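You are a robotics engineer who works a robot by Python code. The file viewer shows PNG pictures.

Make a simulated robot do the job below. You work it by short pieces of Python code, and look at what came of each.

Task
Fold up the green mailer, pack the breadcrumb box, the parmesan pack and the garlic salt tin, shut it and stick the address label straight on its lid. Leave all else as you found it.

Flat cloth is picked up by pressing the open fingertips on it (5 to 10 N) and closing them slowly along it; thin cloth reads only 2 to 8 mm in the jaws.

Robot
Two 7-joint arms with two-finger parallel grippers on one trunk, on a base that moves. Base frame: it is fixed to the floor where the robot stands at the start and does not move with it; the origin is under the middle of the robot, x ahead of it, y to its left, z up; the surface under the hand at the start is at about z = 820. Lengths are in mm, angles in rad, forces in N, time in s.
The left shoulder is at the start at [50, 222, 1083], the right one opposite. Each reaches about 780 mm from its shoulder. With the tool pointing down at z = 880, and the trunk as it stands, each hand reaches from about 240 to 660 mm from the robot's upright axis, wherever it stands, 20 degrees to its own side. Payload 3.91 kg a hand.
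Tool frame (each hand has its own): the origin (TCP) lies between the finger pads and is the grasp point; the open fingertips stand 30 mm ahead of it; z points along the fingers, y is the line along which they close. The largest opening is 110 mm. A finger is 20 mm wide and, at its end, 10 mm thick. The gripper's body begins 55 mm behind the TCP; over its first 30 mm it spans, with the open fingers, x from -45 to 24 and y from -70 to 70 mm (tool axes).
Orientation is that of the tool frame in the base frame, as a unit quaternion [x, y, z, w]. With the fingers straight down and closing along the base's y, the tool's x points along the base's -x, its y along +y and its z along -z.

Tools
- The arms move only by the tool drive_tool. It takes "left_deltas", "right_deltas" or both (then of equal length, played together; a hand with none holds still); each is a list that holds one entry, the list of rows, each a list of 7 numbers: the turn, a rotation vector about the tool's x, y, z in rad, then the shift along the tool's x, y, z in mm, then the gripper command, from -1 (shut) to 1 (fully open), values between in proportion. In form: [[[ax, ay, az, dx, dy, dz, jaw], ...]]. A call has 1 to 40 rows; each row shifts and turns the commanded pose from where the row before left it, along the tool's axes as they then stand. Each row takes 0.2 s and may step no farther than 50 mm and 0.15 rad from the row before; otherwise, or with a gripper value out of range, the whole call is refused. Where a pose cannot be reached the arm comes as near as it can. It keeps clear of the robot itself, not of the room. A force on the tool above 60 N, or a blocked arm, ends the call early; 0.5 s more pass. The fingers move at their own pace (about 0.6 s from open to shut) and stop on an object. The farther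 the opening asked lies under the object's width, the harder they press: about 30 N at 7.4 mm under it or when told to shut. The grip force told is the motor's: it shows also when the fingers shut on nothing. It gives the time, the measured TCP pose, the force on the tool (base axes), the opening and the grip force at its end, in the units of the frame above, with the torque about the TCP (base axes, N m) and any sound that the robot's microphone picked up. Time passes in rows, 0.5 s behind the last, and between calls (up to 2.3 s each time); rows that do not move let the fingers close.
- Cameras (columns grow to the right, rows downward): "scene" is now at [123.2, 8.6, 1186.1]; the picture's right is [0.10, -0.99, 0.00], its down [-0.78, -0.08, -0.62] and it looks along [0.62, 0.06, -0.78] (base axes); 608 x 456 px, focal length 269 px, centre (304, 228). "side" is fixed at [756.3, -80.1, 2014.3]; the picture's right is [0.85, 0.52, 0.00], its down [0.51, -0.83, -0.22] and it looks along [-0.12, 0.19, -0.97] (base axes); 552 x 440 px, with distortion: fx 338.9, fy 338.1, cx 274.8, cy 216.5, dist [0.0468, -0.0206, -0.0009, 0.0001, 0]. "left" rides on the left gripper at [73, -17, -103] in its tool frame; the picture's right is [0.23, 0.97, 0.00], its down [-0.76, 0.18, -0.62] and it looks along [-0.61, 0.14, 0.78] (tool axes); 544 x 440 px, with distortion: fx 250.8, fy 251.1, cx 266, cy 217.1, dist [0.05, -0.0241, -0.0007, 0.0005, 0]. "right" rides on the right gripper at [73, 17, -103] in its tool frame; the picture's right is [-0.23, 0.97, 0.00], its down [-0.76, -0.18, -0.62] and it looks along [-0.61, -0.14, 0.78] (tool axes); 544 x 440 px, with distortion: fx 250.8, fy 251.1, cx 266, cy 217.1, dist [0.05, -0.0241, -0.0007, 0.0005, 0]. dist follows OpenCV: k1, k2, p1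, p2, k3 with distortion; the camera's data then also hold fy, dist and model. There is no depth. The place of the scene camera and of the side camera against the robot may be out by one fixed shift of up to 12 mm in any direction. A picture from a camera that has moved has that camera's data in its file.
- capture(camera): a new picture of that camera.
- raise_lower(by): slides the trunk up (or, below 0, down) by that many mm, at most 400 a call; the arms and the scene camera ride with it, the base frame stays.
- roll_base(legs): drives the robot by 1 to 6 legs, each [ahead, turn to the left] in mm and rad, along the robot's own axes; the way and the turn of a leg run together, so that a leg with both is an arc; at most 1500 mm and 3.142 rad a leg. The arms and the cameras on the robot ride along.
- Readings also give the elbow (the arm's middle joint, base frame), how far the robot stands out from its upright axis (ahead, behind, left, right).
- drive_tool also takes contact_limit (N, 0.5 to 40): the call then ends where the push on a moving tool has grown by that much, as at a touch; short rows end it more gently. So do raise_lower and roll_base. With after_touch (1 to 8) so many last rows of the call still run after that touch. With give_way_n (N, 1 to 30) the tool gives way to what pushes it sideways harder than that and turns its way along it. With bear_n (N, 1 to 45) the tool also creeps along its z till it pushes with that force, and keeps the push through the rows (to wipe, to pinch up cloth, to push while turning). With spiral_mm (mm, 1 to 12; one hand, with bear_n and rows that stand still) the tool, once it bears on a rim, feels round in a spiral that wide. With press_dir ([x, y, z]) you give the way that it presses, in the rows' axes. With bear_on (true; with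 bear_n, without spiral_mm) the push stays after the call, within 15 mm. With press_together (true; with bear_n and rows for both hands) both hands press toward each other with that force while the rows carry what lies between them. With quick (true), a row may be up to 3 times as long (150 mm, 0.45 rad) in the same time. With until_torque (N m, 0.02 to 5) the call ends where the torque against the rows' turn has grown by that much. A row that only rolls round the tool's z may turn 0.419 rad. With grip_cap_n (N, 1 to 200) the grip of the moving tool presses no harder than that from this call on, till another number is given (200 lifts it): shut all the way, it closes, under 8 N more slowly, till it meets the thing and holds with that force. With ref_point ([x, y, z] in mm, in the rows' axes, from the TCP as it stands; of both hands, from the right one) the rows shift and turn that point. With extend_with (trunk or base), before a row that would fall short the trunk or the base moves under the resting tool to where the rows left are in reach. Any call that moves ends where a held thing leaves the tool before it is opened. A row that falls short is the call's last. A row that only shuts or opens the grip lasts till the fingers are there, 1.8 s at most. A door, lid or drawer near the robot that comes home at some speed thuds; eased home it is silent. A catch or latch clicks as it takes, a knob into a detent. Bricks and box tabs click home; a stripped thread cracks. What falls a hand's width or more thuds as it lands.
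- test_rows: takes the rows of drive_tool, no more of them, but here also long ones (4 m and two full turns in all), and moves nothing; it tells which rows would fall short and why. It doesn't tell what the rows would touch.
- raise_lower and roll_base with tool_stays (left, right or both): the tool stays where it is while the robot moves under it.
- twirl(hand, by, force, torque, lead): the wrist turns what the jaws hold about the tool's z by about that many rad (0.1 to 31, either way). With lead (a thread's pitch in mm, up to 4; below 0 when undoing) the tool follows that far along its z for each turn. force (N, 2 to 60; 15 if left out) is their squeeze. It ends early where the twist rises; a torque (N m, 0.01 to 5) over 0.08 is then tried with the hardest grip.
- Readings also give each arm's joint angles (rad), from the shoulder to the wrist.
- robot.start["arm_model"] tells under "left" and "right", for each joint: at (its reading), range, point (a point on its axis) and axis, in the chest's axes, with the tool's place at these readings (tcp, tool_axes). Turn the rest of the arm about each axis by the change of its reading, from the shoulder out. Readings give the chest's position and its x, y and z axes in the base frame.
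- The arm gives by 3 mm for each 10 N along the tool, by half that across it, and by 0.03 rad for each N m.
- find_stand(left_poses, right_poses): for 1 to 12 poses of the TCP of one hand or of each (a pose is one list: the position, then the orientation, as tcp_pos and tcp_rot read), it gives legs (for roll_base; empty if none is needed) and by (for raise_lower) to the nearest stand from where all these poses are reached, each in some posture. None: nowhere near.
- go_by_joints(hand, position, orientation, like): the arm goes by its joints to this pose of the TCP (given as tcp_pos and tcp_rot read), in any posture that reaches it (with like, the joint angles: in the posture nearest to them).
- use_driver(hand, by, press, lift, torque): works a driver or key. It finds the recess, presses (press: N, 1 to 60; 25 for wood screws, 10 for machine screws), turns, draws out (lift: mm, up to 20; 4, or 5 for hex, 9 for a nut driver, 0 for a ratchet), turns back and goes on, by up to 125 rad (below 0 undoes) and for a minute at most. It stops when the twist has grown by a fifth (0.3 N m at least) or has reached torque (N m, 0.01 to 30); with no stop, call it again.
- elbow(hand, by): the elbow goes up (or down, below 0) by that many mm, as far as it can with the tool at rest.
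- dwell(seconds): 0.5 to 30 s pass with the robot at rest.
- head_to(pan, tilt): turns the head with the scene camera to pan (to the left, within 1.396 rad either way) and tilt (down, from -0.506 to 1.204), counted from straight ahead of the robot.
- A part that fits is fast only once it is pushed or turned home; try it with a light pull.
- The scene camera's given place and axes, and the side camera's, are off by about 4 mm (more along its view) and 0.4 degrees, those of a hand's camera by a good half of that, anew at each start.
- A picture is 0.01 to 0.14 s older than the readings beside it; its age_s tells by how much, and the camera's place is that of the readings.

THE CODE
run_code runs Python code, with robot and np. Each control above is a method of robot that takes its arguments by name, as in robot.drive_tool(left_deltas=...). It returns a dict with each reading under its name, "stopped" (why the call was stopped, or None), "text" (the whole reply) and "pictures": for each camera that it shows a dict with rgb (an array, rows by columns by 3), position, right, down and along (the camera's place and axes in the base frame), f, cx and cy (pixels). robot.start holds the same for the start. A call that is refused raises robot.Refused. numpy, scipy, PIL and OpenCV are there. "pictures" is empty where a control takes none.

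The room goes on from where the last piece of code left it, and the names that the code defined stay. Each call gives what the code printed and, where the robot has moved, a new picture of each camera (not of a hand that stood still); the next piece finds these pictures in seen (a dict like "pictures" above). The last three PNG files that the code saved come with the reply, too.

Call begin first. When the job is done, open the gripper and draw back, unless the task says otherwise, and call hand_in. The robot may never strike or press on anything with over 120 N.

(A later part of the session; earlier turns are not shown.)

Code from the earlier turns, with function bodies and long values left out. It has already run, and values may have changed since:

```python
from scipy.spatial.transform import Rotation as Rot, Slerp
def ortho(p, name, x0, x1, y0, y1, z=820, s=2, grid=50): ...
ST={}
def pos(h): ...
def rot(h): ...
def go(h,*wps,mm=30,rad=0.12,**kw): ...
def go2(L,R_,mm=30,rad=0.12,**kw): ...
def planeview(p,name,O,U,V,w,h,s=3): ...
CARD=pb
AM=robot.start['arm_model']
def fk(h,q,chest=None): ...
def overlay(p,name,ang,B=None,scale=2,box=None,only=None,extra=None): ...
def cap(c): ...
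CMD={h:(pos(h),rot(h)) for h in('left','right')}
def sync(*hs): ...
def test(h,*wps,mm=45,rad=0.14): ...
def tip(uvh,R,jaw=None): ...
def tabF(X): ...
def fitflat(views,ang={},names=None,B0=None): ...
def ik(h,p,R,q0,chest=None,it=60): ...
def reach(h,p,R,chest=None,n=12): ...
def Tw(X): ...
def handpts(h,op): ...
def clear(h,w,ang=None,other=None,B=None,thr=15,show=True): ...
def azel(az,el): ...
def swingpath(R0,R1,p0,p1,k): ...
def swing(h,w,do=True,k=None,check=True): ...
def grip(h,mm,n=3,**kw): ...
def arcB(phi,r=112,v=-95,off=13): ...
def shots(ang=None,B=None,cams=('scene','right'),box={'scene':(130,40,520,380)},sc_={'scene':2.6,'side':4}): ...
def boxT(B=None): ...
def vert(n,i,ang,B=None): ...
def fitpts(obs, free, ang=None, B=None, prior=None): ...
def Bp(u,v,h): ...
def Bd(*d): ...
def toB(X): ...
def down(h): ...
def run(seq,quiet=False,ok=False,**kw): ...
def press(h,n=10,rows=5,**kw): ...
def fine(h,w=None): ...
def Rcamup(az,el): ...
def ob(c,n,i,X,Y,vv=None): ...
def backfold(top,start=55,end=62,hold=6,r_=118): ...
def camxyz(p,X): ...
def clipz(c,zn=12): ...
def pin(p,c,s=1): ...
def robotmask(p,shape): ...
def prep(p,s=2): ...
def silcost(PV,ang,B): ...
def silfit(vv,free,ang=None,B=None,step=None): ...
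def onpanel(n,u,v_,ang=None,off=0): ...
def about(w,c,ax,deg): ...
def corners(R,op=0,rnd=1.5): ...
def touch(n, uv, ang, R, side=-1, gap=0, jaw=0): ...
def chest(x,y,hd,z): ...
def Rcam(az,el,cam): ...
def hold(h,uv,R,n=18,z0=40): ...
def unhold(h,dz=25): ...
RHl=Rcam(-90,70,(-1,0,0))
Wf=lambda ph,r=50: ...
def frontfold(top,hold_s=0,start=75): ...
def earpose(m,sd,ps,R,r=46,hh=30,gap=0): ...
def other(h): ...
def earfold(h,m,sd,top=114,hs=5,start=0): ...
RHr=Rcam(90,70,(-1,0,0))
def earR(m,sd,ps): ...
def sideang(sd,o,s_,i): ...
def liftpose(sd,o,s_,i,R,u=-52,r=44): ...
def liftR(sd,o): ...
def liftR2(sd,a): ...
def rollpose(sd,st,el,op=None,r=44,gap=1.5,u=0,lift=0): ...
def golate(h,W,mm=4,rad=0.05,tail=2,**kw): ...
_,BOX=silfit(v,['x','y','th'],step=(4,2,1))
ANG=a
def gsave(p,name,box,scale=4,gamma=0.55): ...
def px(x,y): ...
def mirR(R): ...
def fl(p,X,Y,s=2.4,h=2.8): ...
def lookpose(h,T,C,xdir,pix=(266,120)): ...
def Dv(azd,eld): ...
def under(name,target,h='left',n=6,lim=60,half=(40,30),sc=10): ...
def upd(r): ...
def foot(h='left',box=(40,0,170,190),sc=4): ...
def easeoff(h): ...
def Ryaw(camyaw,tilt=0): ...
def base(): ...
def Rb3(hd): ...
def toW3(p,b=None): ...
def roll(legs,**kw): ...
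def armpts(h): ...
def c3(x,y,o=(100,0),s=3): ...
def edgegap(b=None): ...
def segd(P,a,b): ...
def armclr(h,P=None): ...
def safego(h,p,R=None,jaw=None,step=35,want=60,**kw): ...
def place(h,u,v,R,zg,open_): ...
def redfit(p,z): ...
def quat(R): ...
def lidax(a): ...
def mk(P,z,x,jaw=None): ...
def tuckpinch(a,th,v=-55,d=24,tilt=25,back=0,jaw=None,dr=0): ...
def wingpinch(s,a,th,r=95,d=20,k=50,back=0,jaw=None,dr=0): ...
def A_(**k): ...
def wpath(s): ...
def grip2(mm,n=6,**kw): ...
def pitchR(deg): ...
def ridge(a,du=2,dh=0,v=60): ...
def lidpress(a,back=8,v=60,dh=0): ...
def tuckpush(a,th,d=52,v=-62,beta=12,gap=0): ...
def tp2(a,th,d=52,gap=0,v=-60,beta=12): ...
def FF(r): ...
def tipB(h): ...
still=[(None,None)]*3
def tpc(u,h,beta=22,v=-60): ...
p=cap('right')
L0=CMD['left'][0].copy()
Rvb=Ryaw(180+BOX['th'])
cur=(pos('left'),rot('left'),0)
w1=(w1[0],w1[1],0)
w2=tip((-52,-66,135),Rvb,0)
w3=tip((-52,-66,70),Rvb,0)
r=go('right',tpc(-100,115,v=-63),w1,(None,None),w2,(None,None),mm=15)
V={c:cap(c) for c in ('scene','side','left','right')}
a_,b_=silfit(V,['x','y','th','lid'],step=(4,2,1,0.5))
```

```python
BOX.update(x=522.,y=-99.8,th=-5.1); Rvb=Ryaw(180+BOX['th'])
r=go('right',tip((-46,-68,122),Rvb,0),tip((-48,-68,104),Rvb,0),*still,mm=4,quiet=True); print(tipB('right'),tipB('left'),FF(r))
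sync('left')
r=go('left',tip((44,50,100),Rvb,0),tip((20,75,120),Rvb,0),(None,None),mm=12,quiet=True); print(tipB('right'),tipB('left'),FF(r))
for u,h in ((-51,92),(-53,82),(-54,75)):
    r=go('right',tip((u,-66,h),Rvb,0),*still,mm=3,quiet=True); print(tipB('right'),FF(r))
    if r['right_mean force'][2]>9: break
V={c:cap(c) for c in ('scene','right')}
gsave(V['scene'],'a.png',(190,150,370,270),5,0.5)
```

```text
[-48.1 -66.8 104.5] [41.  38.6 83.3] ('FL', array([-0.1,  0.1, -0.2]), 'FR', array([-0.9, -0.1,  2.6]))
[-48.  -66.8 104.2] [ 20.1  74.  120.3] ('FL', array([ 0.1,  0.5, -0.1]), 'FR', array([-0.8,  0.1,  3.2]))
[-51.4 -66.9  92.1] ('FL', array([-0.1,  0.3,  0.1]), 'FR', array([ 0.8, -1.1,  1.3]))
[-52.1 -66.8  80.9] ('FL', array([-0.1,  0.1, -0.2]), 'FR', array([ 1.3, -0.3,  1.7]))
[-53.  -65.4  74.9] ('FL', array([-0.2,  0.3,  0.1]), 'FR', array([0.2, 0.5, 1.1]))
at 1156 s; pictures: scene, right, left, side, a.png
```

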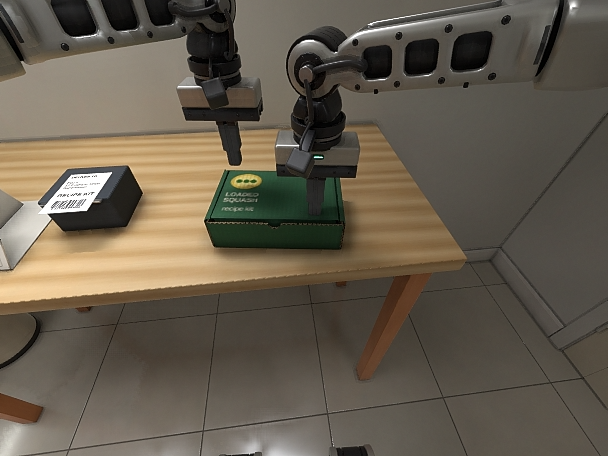

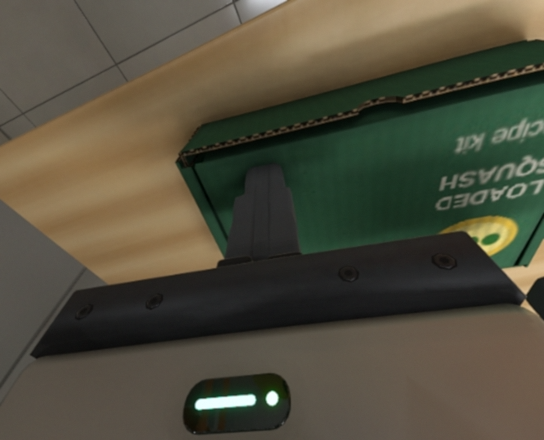

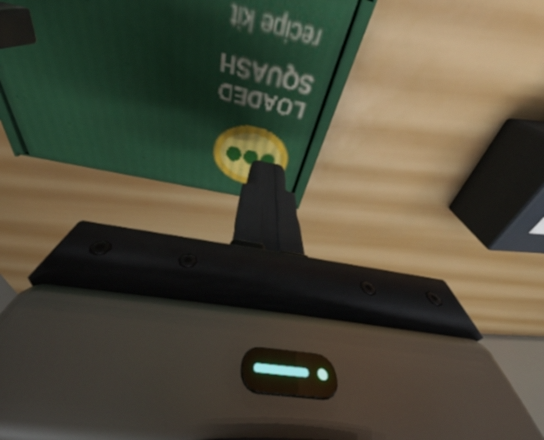

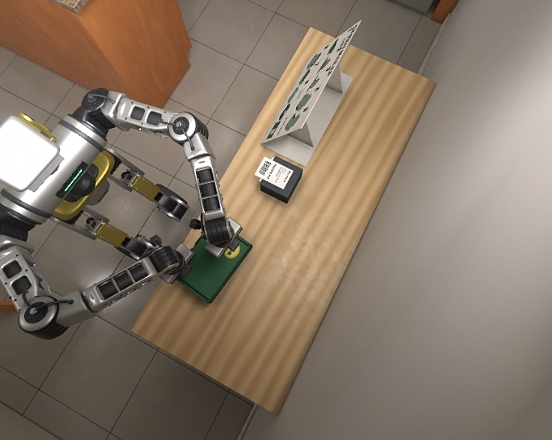

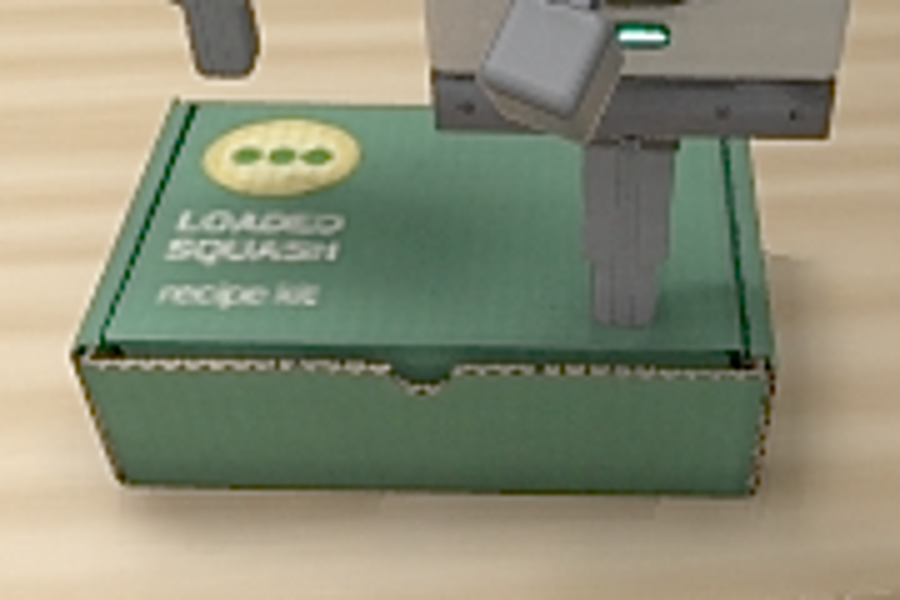

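```python
for h in (72,70,68,66,64,62,60):
    r=go('right',tip((-54,-66,h),Rvb,0),*still,(None,None),mm=2,quiet=True); print(h,tipB('right'),FF(r))
    if r['right_mean force'][2]>5.5: break
V={c:cap(c) for c in ('scene','right')}
gsave(V['scene'],'a.png',(190,150,370,270),5,0.5)
```

```text
72 [-54.1 -65.6  73.1] ('FL', array([ 0.1, -0.1,  0.2]), 'FR', array([-0.2, -1.3,  1.6]))
70 [-53.8 -65.5  69.7] ('FL', array([ 0.3,  0. , -0.2]), 'FR', array([ 0.2, -0.2,  1.9]))
68 [-54.  -66.9  67.2] ('FL', array([0.2, 0.1, 0. ]), 'FR', array([ 0.1, -0.3,  2. ]))
66 [-52.9 -66.2  67.5] ('FL', array([0.2, 0.1, 0.1]), 'FR', array([ 0.2, -0.4,  2.9]))
   off target right [ 0.9 -0.3  3.3] deg 0.6
64 [-52.9 -66.2  67.3] ('FL', array([-0.1, -0.1,  0. ]), 'FR', array([ 1.5, -1.7,  8.6]))
at 1162 s; pictures: scene, right, side, a.png
```

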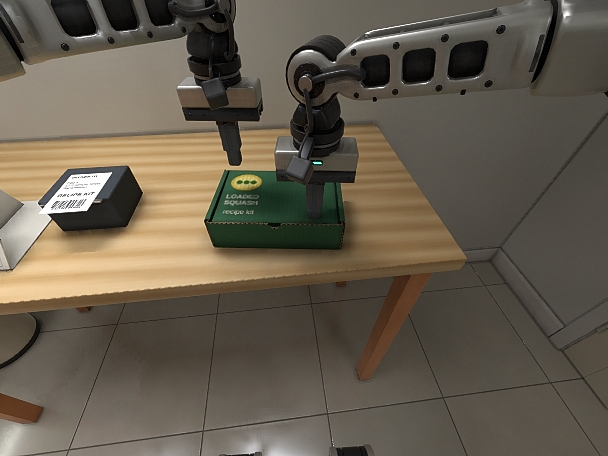

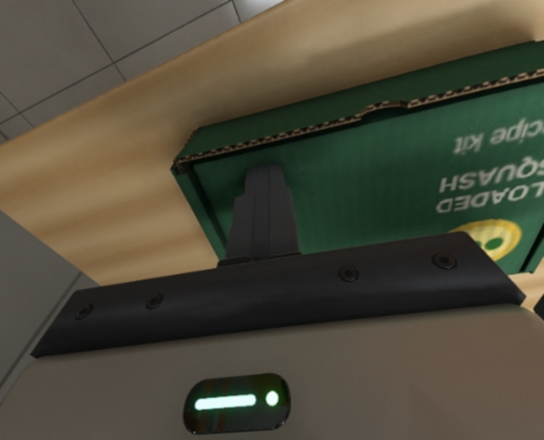

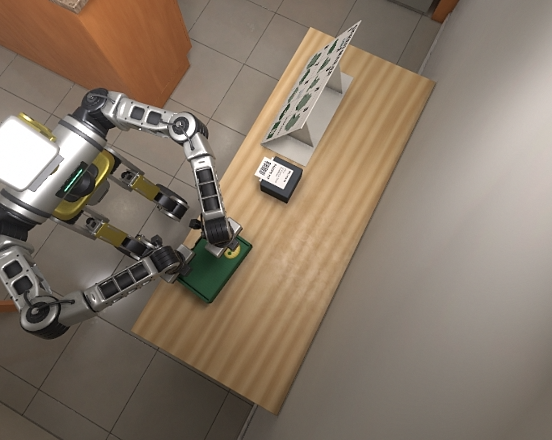

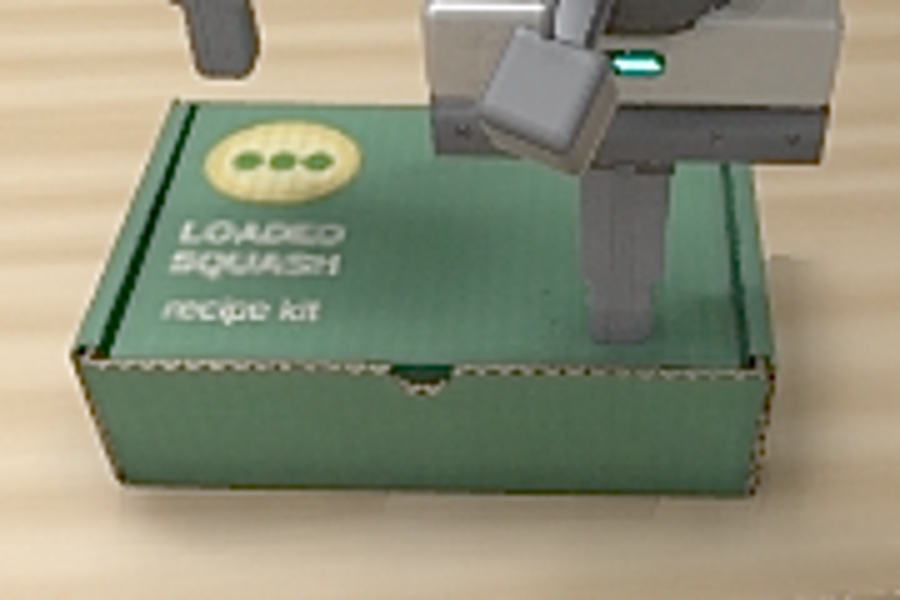

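```python
r=robot.dwell(seconds=30); upd(r); print(r['text'][-300:])
for h in (67,70,73,78,100):
    r=go('right',tip((-54,-66,h),Rvb,0),*still,(None,None),mm=3,quiet=True); print(h,tipB('right'),FF(r))
V={c:cap(c) for c in ('scene','right','left')}
gsave(V['scene'],'a.png',(190,150,370,270),5,0.5)
```

```text
3.6, -408.8, 1161.0]
trunk travel left (down, up): [-332.0, 150.0]
robot x, y, heading: [-4.9, -108.8, -0.006]
stands out: [603.0, 293.0, 343.0, 364.0]
chest position: [-4.9, -110.2, 1091.9]
chest axes: [[1.0, -0.0034, 0.0005], [0.0034, 1.0, 0.0], [-0.0005, 0.0, 1.0]]
head pan, tilt: [-0.049, 0.799]
67 [-53.1 -66.2  67.5] ('FL', array([ 0.1,  0.1, -0.3]), 'FR', array([ 0.1, -0.3,  2.4]))
70 [-55.1 -66.2  68.9] ('FL', array([0.2, 0.2, 0. ]), 'FR', array([-0. ,  0.2,  0.1]))
73 [-54.7 -66.1  73.4] ('FL', array([0.2, 0.1, 0. ]), 'FR', array([ 0.2, -0.1, -0.1]))
78 [-52.6 -66.7  79.7] ('FL', array([ 0.1, -0.3, -0. ]), 'FR', array([ 0. ,  0.3, -0.1]))
100 [-54.2 -67.2 100.7] ('FL', array([ 0.1, -0.4,  0.3]), 'FR', array([0.1, 0. , 0.2]))
at 1199 s; pictures: scene, right, side, a.png
```

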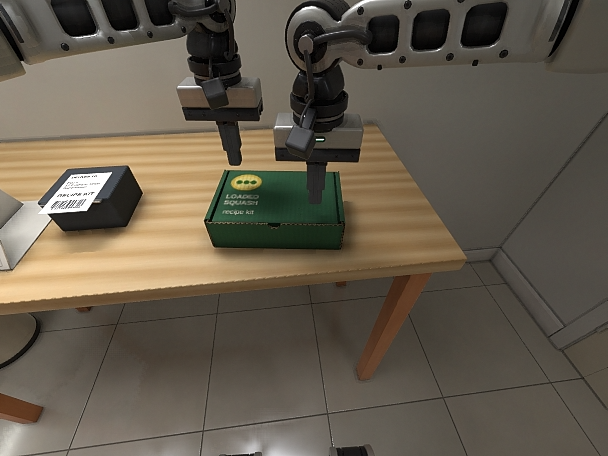

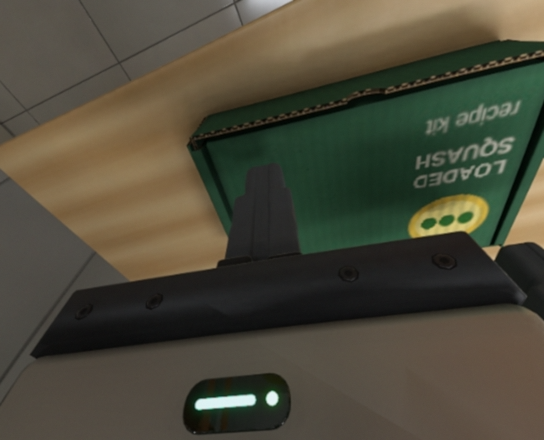

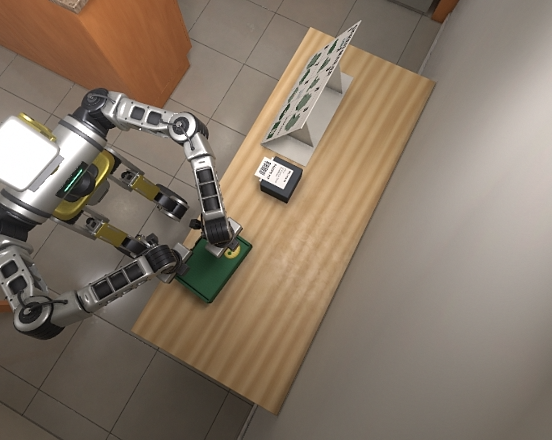

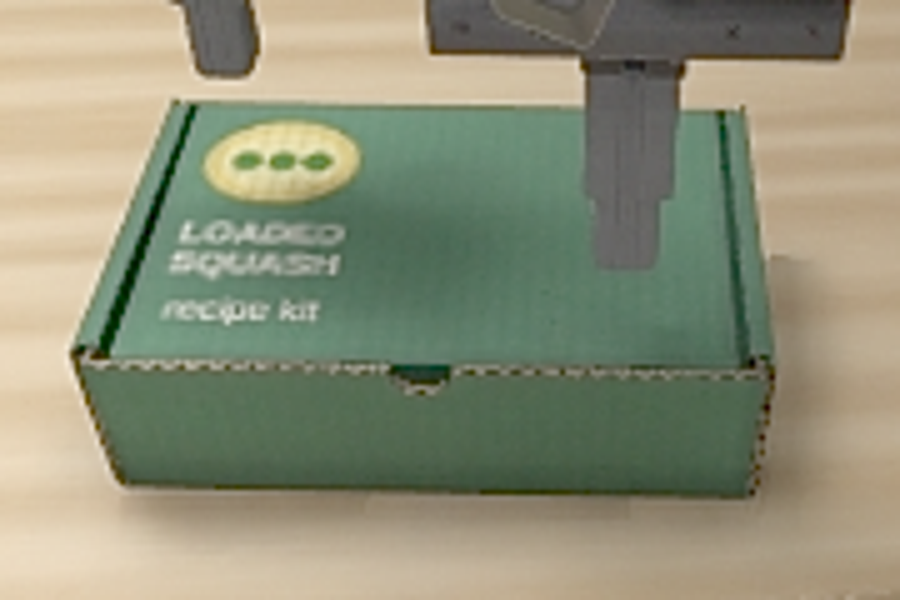

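```python
ANG['lid']=91; ANG['tuck']=86
r=go2([tip((-40,130,170),Rvb,0)],[tip((-90,-130,170),Rvb,0)],mm=25)
r=robot.head_to(pan=0.75,tilt=0.45); upd(r)
p=cap('scene'); gsave(p,'a.png',(0,0,608,456),2,1.0)
```

```text
  L t 1200.4 p [ 496.3   32.4 1020.5] tipB [-37.4 129.2 170.8] z [-0.0, -0.01, -1.0] F [-0.1  0.1  0.1] op 0.1 q [1.9, 0.5, -1.7, 1.4, -1.2, 1.6, -2.4]
  R t 1200.4 p [ 421.2 -222.1 1019.6] tipB [ -89.5 -130.8  169.9] z [0.0, 0.0, -1.0] F [0.3 0.  0.1] op 0.1 q [2.1, 0.6, -1.8, 1.7, -1.2, 1.5, -1.9]
   off target left [ 2.6 -0.8  0.8] deg 0.4
at 1202 s; pictures: scene, right, left, side, a.png
```

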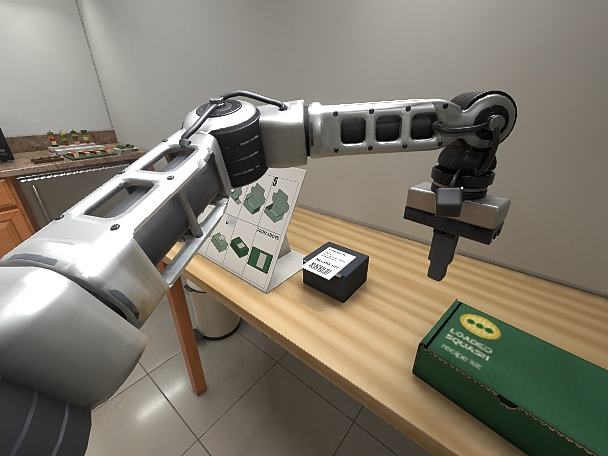

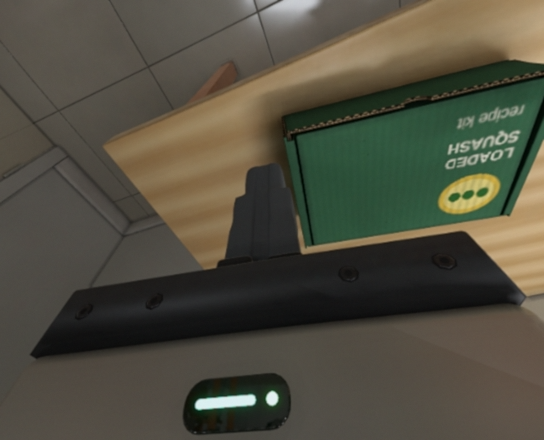

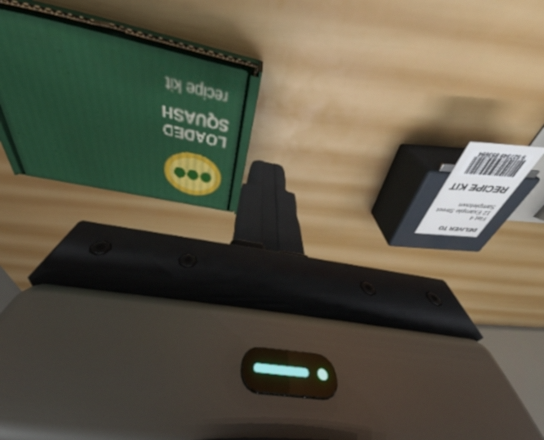

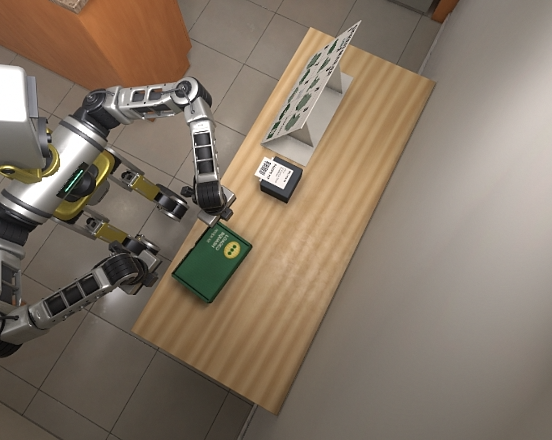

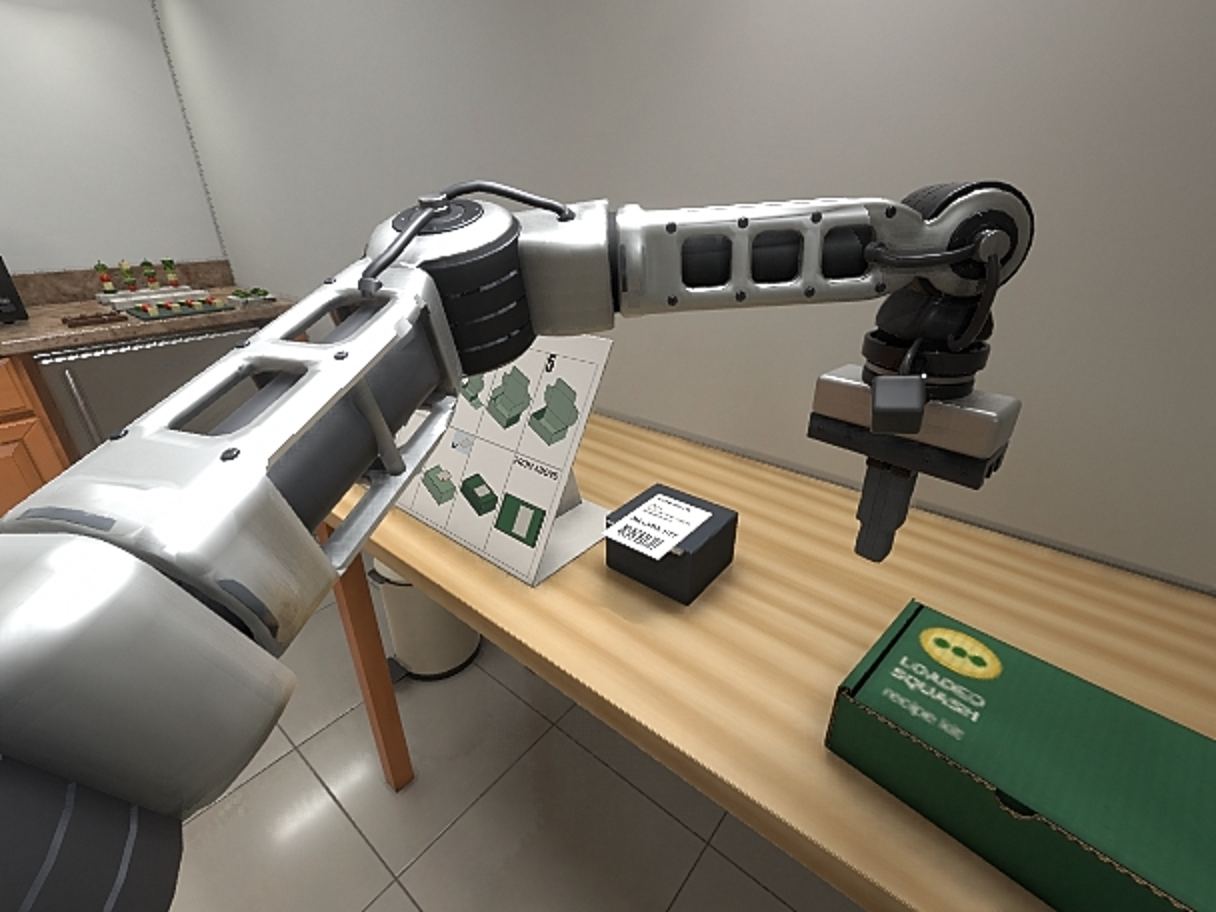

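```python
ps=p
O=np.array([553,795,1081.]);U=np.array([579,367,1081.])-O;W_=np.linalg.norm(U);U/=W_
Vd=np.array([423,367,822.])-np.array([579,367,1081.]);Vd-=U*(Vd@U);H_=np.linalg.norm(Vd);Vd/=H_
planeview(ps,'a.png',O+U*230+Vd*130,U,Vd,220,190,s=5)
pl=cap('left'); psd=cap('side')
ortho(pl,'b.png',460,660,180,350,z=894,s=5,grid=20)
gsave(pl,'c.png',(350,110,544,270),5,0.6)
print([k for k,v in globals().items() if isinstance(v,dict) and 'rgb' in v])
```

```text
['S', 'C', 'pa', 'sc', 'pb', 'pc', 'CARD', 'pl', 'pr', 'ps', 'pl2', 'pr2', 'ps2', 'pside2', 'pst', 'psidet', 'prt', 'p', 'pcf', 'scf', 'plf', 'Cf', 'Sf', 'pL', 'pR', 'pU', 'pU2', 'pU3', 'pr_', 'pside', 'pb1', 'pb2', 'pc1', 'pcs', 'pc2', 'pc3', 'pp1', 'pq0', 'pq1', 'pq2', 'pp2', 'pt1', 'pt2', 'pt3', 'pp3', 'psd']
at 1202 s; pictures: a.png, b.png, c.png
```

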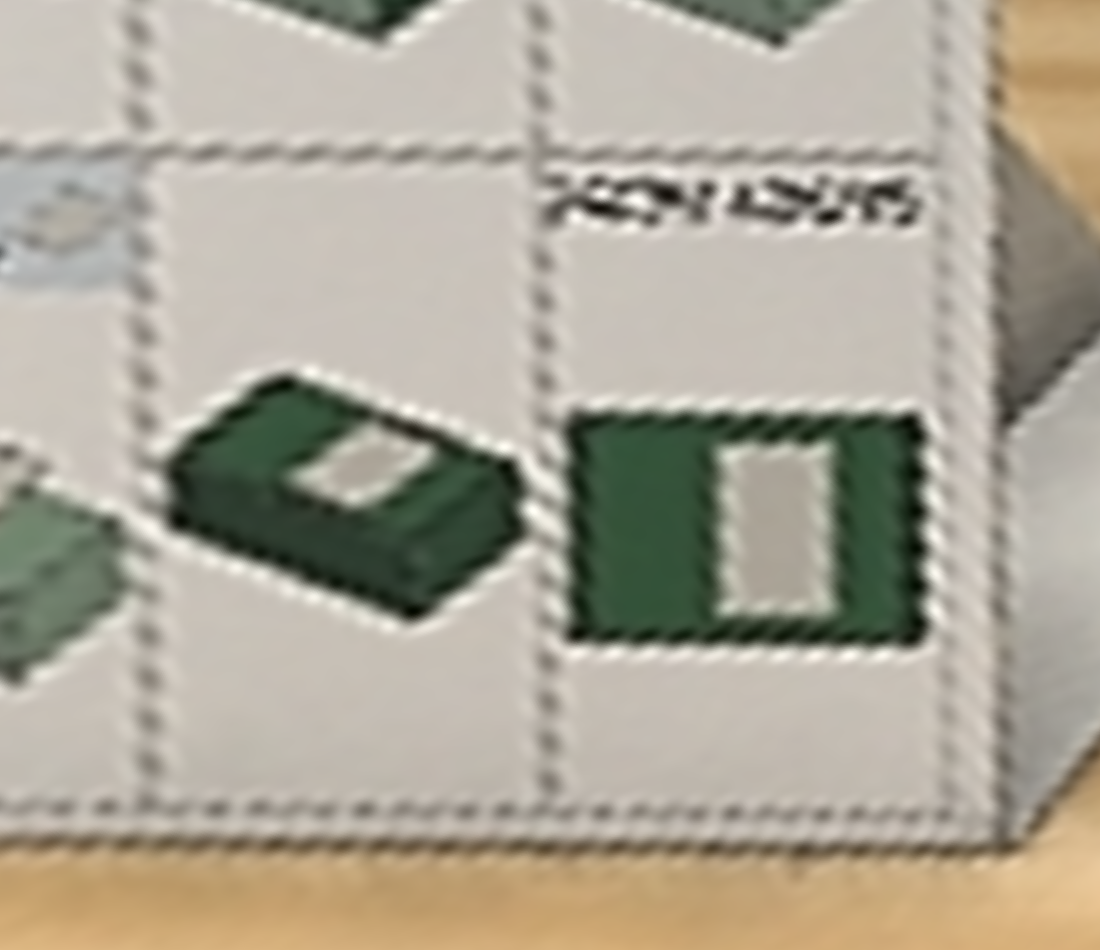

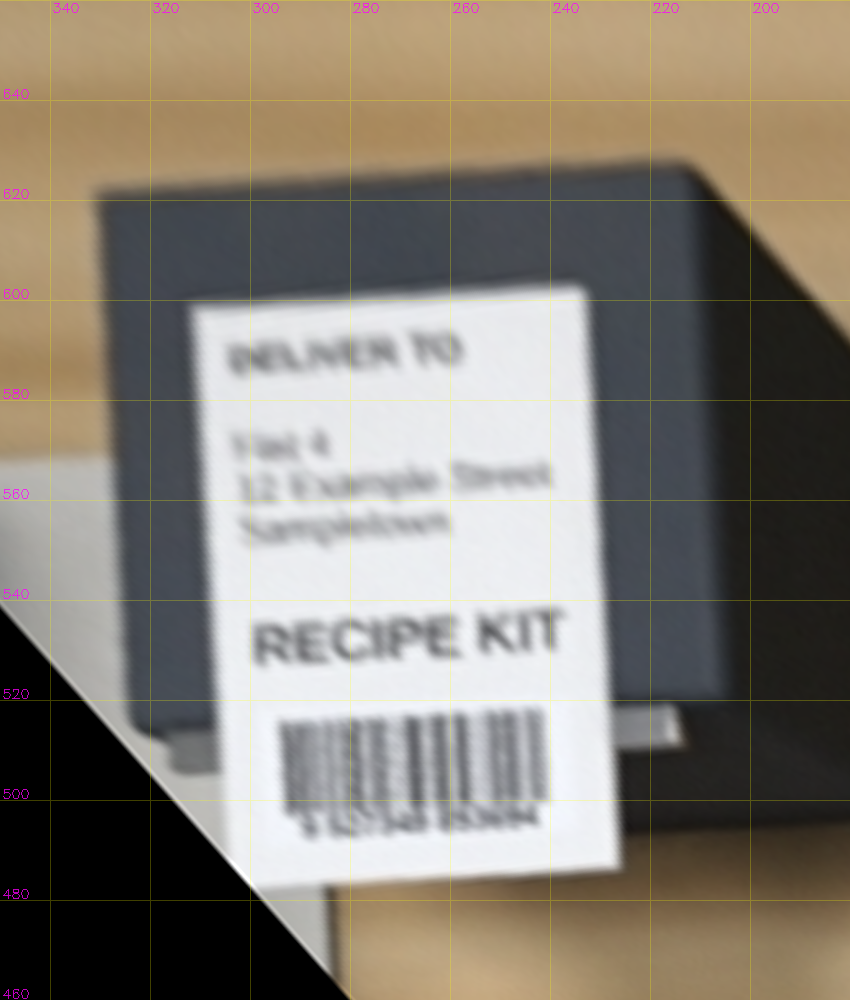

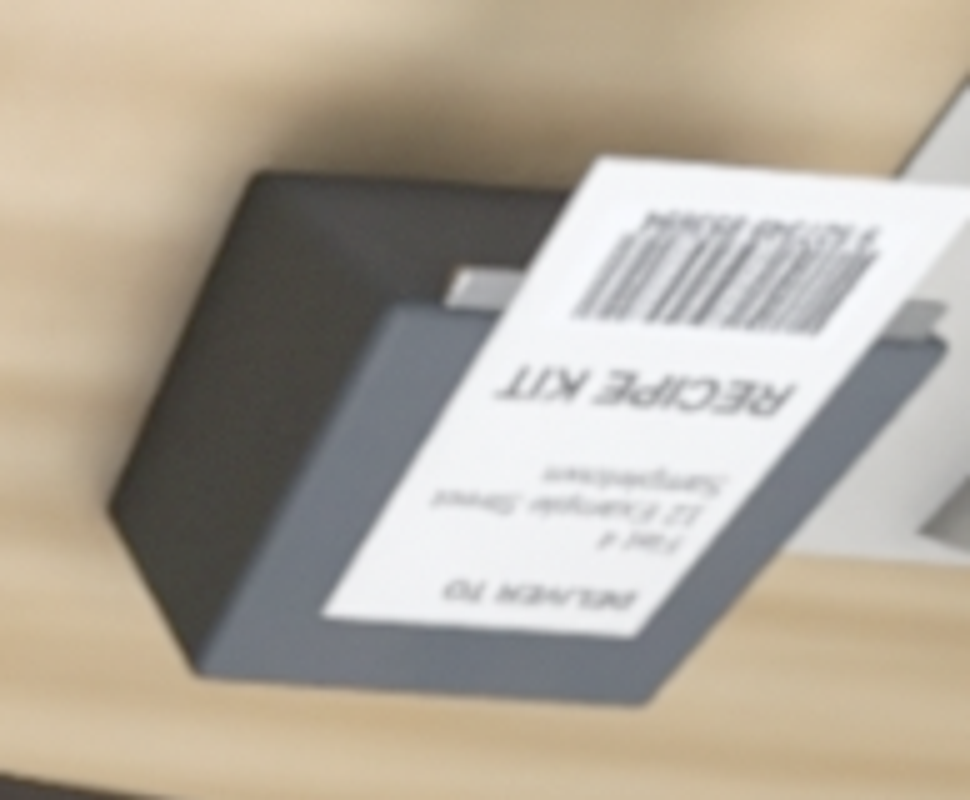

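```python
planeview(CARD,'a.png',O,U,Vd,W_+5,H_+5,s=3)
planeview(CARD,'b.png',O+U*230+Vd*130,U,Vd,220,190,s=5)
gsave(CARD,'c.png',(0,0,CARD['rgb'].shape[1],CARD['rgb'].shape[0]),2,1.0)
```

```text
at 1202 s; pictures: a.png, b.png, c.png
```

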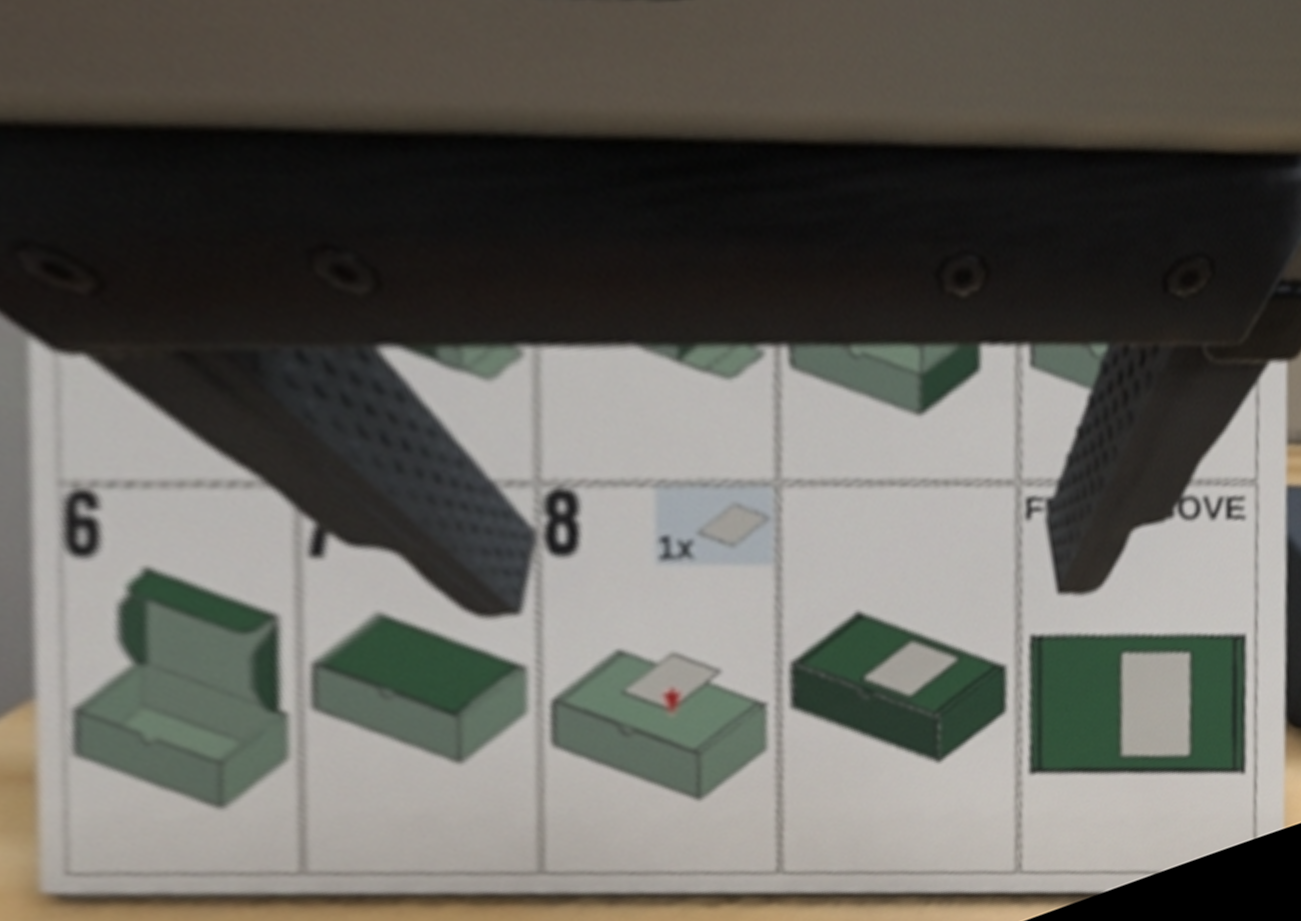

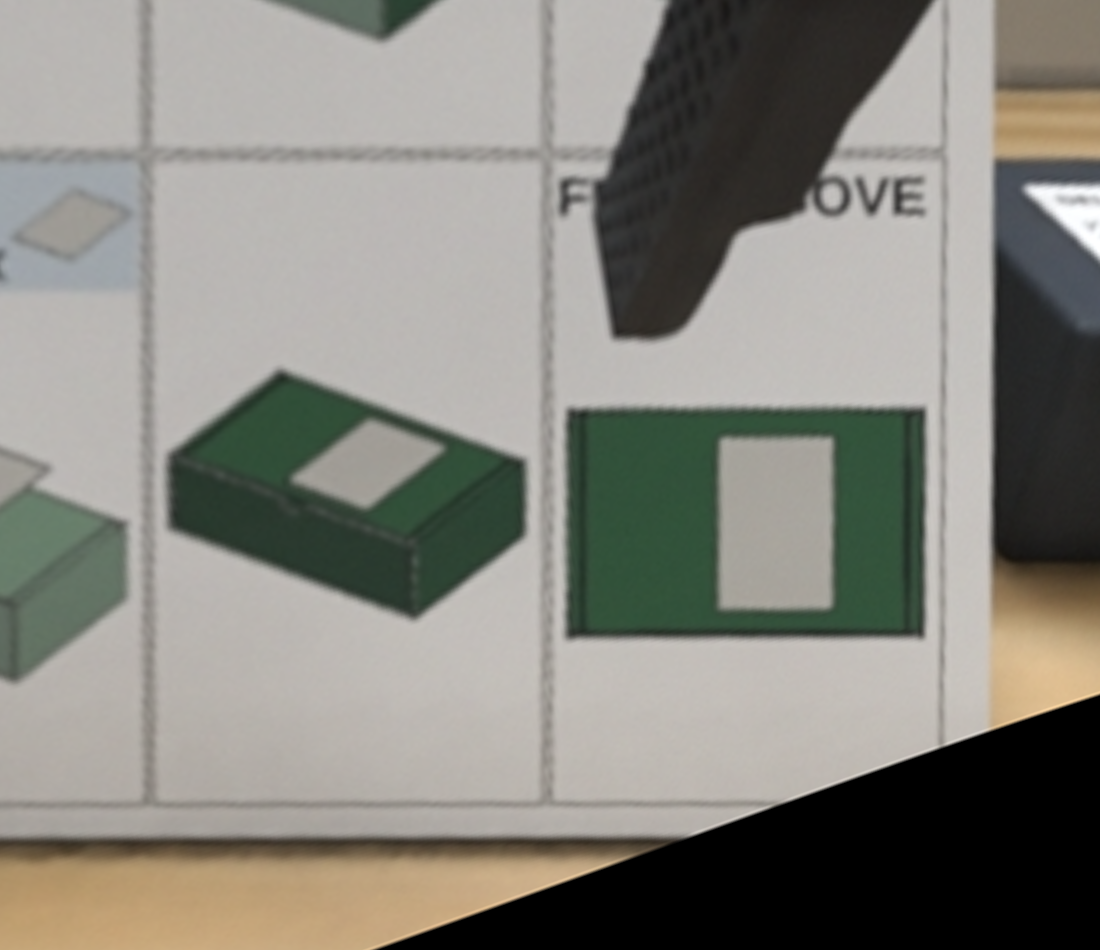

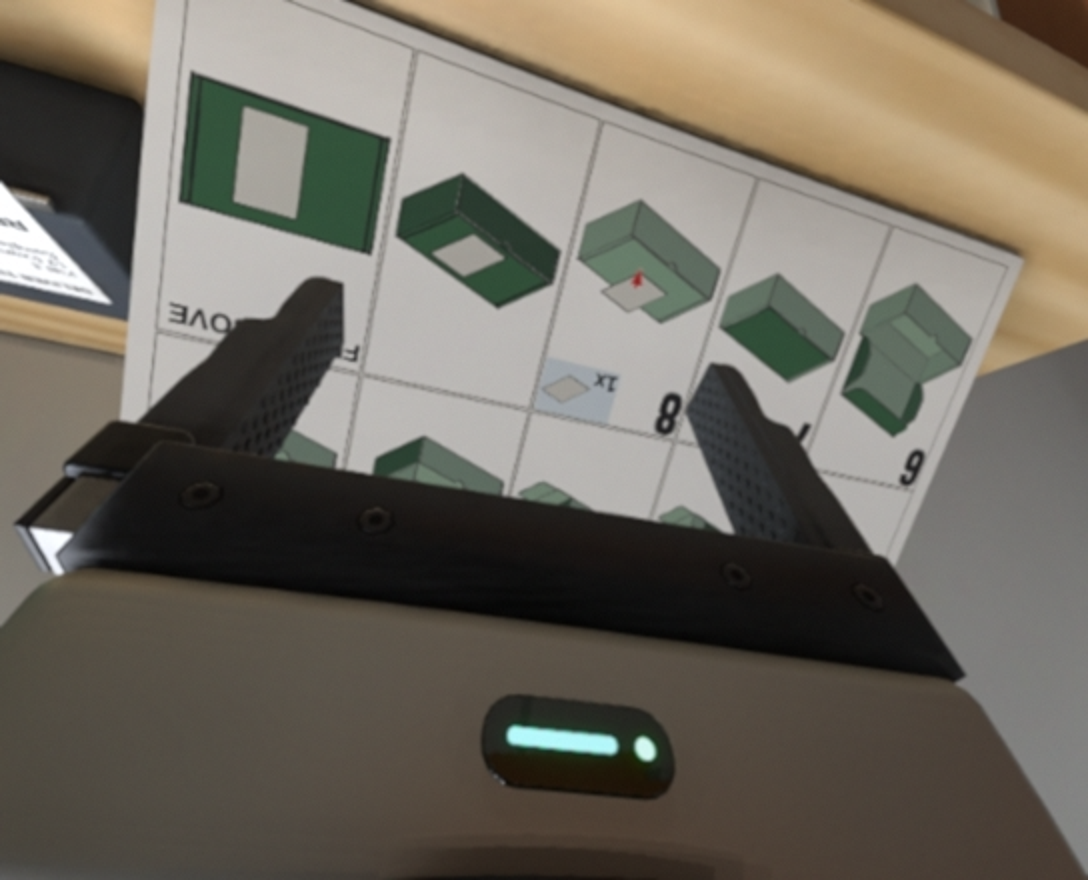

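```python
print(RHl.round(2),RHr.round(2))
def Rlab(yaw,pitch=0,roll=0):
    "left hand level, jaws vertical, camera to the right"
    y_,p_=np.radians(yaw),np.radians(pitch)
    z=np.array([np.cos(y_)*np.cos(p_),np.sin(y_)*np.cos(p_),-np.sin(p_)]); x=np.array([np.sin(y_),-np.cos(y_),0])
    R=np.column_stack([x,np.cross(z,x),z]); return R@Rot.from_rotvec([0,0,np.radians(roll)]).as_matrix()
Rk=Rlab(3.4); Pk=np.array([499,264,894.])-30*Rk[:,2]
Rp=Rlab(BOX['th'],10); Pp=Bp(-45,-19.6,87)-30*Rp[:,2]
def rpress(u,v,h,lean=30,az=45):
    "right fingertip on the lid; hand leans toward the robot's right"
    l,a=np.radians(lean),np.radians(az)
    z=np.array([np.sin(l)*np.cos(a),np.sin(l)*np.sin(a),-np.cos(l)]); x=np.array([np.cos(l)*np.cos(a),np.cos(l)*np.sin(a),np.sin(l)])
    return mk(np.array([u,v,h]),z,x,0)
for cx in (-5,-50,-90,-130):
  for cz in (1015,1060):
    ch=chest(cx,-109,0,cz)
    w=rpress(40,-20,72)
    print(cx,cz,reach('left',Pk,Rk,ch,6)[:3],reach('left',Pp,Rp,ch,6)[:3],reach('right',w[0],w[1],ch,6)[:3])
```

```text
[[-1.  -0.   0. ]
 [-0.   0.9 -0.3]
 [-0.  -0.3 -0.9]] [[-1.  -0.  -0. ]
 [-0.   0.9  0.3]
 [-0.   0.3 -0.9]]
-5 1015 (np.True_, 0.3, [0.7, 1.6, -1.1, 2.2, 2.5, 0.8, 0.5]) (np.True_, 0.14, [2.0, 0.0, -2.2, 2.2, -2.7, 1.6, 0.8]) (np.True_, 0.83, [1.7, 0.4, -1.6, 1.5, -1.6, 1.1, 0.4])
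-5 1060 (np.True_, 0.38, [0.3, 1.5, -0.9, 2.1, 2.3, 0.9, 0.6]) (np.True_, 0.15, [0.9, 0.3, -1.4, 2.1, -0.5, -1.6, 2.8]) (np.True_, 0.84, [1.7, 0.4, -1.6, 1.5, -1.7, 1.1, 0.4])
-50 1015 (np.True_, 0.27, [0.5, 1.4, -0.8, 2.1, 2.6, 0.7, 0.3]) (np.True_, 0.14, [1.0, 0.3, -1.3, 2.0, -0.2, -1.6, 2.9]) (np.True_, 0.73, [1.7, 0.3, -1.6, 1.2, -1.6, 1.1, 0.2])
-50 1060 (np.True_, 0.47, [0.6, 1.4, -1.1, 2.0, 2.4, 0.8, 0.5]) (np.True_, 0.15, [0.9, 0.3, -1.3, 2.0, -0.4, -1.5, 2.9]) (np.True_, 0.74, [1.6, 0.3, -1.6, 1.3, -1.6, 1.1, 0.3])
-90 1015 (np.True_, 0.24, [0.9, 1.3, -1.2, 1.9, 2.6, 0.7, 0.3]) (np.True_, 0.15, [1.1, 0.3, -1.3, 1.9, -0.2, -1.4, 2.9]) (np.True_, 0.62, [1.7, 0.2, -1.6, 1.0, -1.5, 1.1, 0.1])
-90 1060 (np.True_, 0.41, [0.6, 1.2, -1.0, 1.8, 2.4, 0.7, 0.4]) (np.True_, 0.15, [0.9, 0.3, -1.3, 1.9, -0.4, -1.4, 2.9]) (np.True_, 0.63, [1.6, 0.2, -1.6, 1.0, -1.6, 1.1, 0.1])
-130 1015 (np.True_, 0.18, [0.8, 1.2, -1.0, 1.8, 2.7, 0.6, 0.2]) (np.True_, 0.15, [1.1, 0.3, -1.3, 1.8, -0.2, -1.3, 2.9]) (np.True_, 0.42, [1.7, 0.0, -1.5, 0.5, -1.4, 1.2, -0.2])
-130 1060 (np.True_, 0.38, [0.7, 1.1, -1.0, 1.7, 2.5, 0.6, 0.3]) (np.True_, 0.15, [1.0, 0.3, -1.2, 1.7, -0.3, -1.2, 2.9]) (np.True_, 0.44, [1.6, 0.0, -1.6, 0.6, -1.5, 1.1, -0.2])
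at 1202 s; pictures: none, as the robot has not moved
```

```python
print(np.round(AM['left']['range'],2).tolist())
Rk=Rlab(3.4,0,180); Rp=Rlab(BOX['th'],10,180)
for cx in (-50,-90):
  for cz in (1015,1060,1090):
    ch=chest(cx,-109,0,cz)
    print(cx,cz,reach('left',Pk,Rk,ch,8),reach('left',Pp,Rp,ch,8))
```

```text
[[-1.15, 2.97], [-0.4, 2.57], [-2.57, 2.57], [0.03, 2.51], [-2.86, 2.86], [-2.01, 2.01], [-3.0, 3.0]]
-50 1015 (np.True_, 0.45, [1.6, 1.4, -2.0, 2.1, -0.6, -0.8, 0.5], array([  62.3,  404.8, 1006.1])) (np.True_, 0.4, [1.2, 0.3, -1.5, 2.0, -0.1, -1.6, -0.1], array([272.7, 191.5, 922.9]))
-50 1060 (np.True_, 0.52, [1.2, 1.4, -1.8, 2.0, -0.8, -0.9, 0.6], array([  72.7,  400.8, 1029. ])) (np.True_, 0.44, [1.2, 0.3, -1.6, 2.0, -0.2, -1.6, -0.0], array([263.1, 192.6, 943.9]))
-50 1090 (np.True_, 0.59, [1.2, 1.3, -1.9, 1.9, -0.8, -0.9, 0.7], array([  86.4,  396.2, 1052.2])) (np.True_, 0.5, [1.0, 0.3, -1.5, 1.9, -0.4, -1.5, -0.1], array([247.2, 192.4, 942.9]))
-90 1015 (np.True_, 0.59, [1.6, 1.3, -2.0, 1.9, -0.6, -0.8, 0.6], array([  55.7,  395.6, 1005.6])) (np.True_, 0.53, [1.3, 0.3, -1.5, 1.9, -0.1, -1.5, -0.1], array([235.6, 191.4, 931.7]))
-90 1060 (np.True_, 0.57, [1.4, 1.2, -2.0, 1.8, -0.7, -0.9, 0.7], array([  70.8,  389.3, 1038. ])) (np.True_, 0.57, [1.2, 0.3, -1.6, 1.9, -0.2, -1.4, -0.0], array([227.4, 190.7, 953. ]))
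-90 1090 (np.True_, 0.54, [1.4, 1.2, -2.0, 1.8, -0.8, -0.9, 0.8], array([  82.5,  383.4, 1058.6])) (np.True_, 0.61, [1.1, 0.3, -1.6, 1.8, -0.3, -1.4, -0.0], array([218.1, 189.4, 961.4]))
at 1202 s; pictures: none, as the robot has not moved
```

```python
r=robot.head_to(pan=0.3,tilt=0.7); upd(r)
roll([[-130,0]])
go('left',((310,130,1020),Ryaw(215)),mm=30)
qn=np.array(ST['left_joint angles'] if 'left_joint angles' in ST else [ST[k] for k in ST if 'joint' in k and 'left' in k][0])
Ppre=np.array([320,215,990.])
qt,e=ik('left',Ppre,Rk,[1.3,1.1,-1.9,1.9,-0.7,-0.9,0.6]); print(qn,qt.round(2),e)
for s in np.linspace(0,1,9):
    pp,RR,pts,_=fk('left',qn+(qt-qn)*s); print(round(s,2),pp.round(0),RR[:,2].round(2),pts[3].round(0))
```

```text
base [-131.3, -110.0, -0.007] stopped None L [ 370.   32. 1020.] R [ 294. -223. 1021.] out [548.0, 293.0, 420.0, 427.0]
  L t 1206.4 p [ 309.   130.5 1019.9] tipB [-232.4  210.5  170.2] z [0.01, -0.0, -1.0] F [-0.9  0.4 -0.1] op 0.1 q [2.1, 0.9, -1.8, 1.7, -1.2, 1.6, -1.7]
[ 2.1  0.9 -1.8  1.7 -1.2  1.6 -1.7] [ 1.4  1.5 -1.9  2.4 -0.5 -1.   0.3] 0.0005745963965194831
0.0 [ 309.  130. 1019.] [ 0.  0. -1.] [ 101.  329. 1180.]
0.12 [312.  86. 989.] [ 0.1 -0.3 -0.9] [  91.  345. 1158.]
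0.25 [314.  50. 980.] [ 0.1 -0.6 -0.8] [  77.  360. 1138.]
0.38 [319.  28. 985.] [ 0.3 -0.8 -0.6] [  60.  372. 1120.]
0.5 [330.  27. 998.] [ 0.5 -0.8 -0.4] [  41.  383. 1105.]
0.62 [ 341.   48. 1009.] [ 0.6 -0.8 -0.2] [  19.  393. 1092.]
0.75 [ 349.   91. 1013.] [ 0.8 -0.6 -0. ] [  -4.  400. 1084.]
0.88 [ 344.  149. 1006.] [ 1.  -0.3  0. ] [ -28.  405. 1079.]
1.0 [320. 215. 990.] [1.  0.1 0. ] [ -53.  409. 1078.]
at 1206 s; pictures: scene, right, left, side
```

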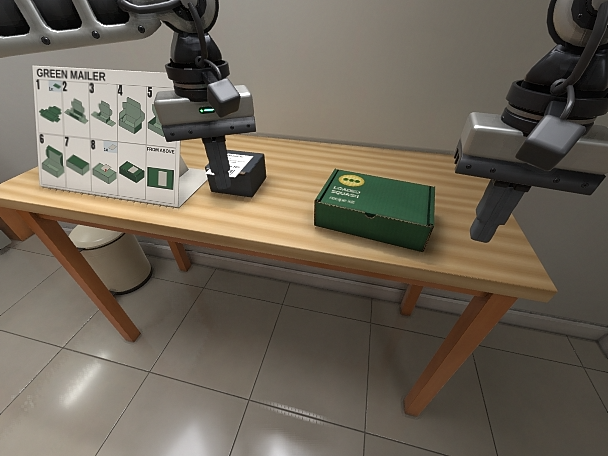

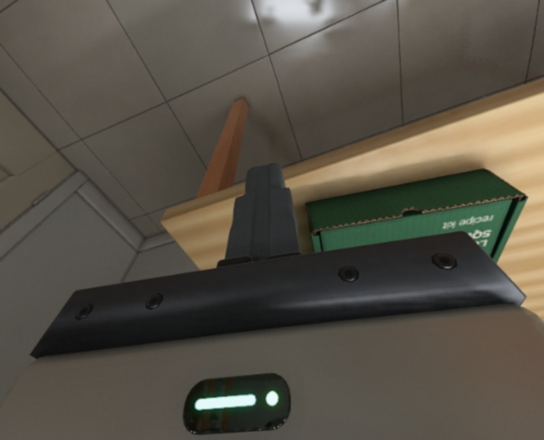

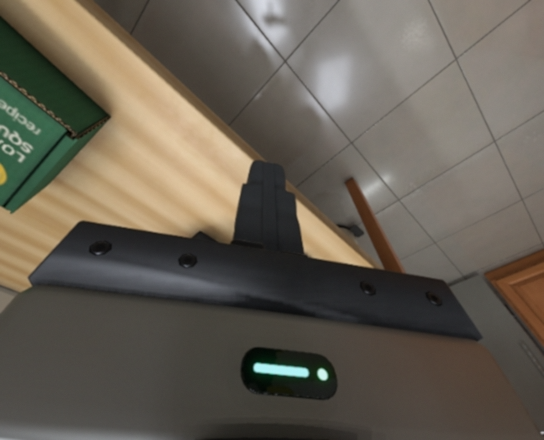

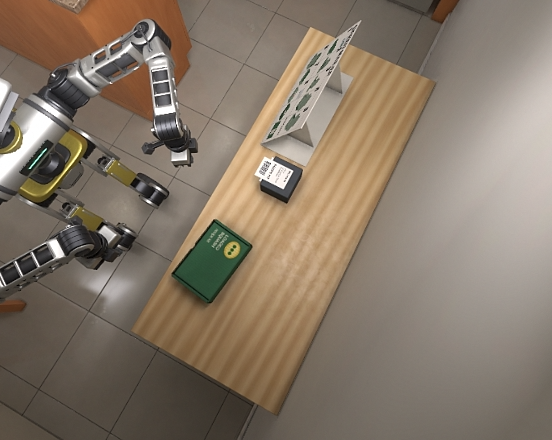

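```python
Ppre=np.array([365,200,990.])
qt,e=ik('left',Ppre,Rk,[1.3,1.1,-1.9,1.9,-0.7,-0.9,0.6]); print(qt.round(2),e)
r=robot.go_by_joints(hand='left',position=Ppre.tolist(),orientation=list(map(float,quat(Rk))),like=qt.tolist()); upd(r); sync(); print(r['stopped'],pos('left'))
roll([[55,0]])
LD=Rk[:,2]
w=(np.array([486,264,894.])-(30+40)*LD,Rk,30)
clear('left',w,thr=40); print(test('left',(w[0]+[0,0,50],Rk,30),w)['text'][:100])
r=go('left',(w[0]+[0,0,50],Rk,30),w,(None,None),mm=20); fine('left'); print(armclr('left'))
pl=cap('left'); gsave(pl,'a.png',(130,0,400,260),4,0.7)
```

```text
[ 1.5  1.4 -1.9  2.3 -0.4 -1.   0.3] 4.1016625363405674e-05
None [365.1 201.2 989.5]
base [-74.2, -106.3, -0.008] stopped None L [421. 200. 990.] R [ 351. -221. 1020.] out [526.0, 293.0, 574.0, 427.0]
   clr l [-107.8  353.2   74.3] body/table:21 tip/label:40
test left 4 : every row is in reach
every row is in reach
  L t 1213.9 p [416.2 259.2 894.2] tipB [-107.6  352.6   74.4] z [1.0, 0.06, -0.0] F [-0.2  0.5 -0.3] op 30.0 q [1.1, 1.4, -1.8, 2.0, -0.9, -0.9, 0.7]
  L t 1215.9 p [414.5 260.7 893.5] tipB [-109.4  353.9   73.7] z [1.0, 0.06, -0.0] F [ 0.2  0.2 -1.1] op 30.0 q [1.1, 1.4, -1.8, 2.0, -0.9, -1.0, 0.7]
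{'up': 390, 'el': 380, 'fore': 190, 'hand': 81}
at 1216 s; pictures: scene, right, left, side, a.png
```

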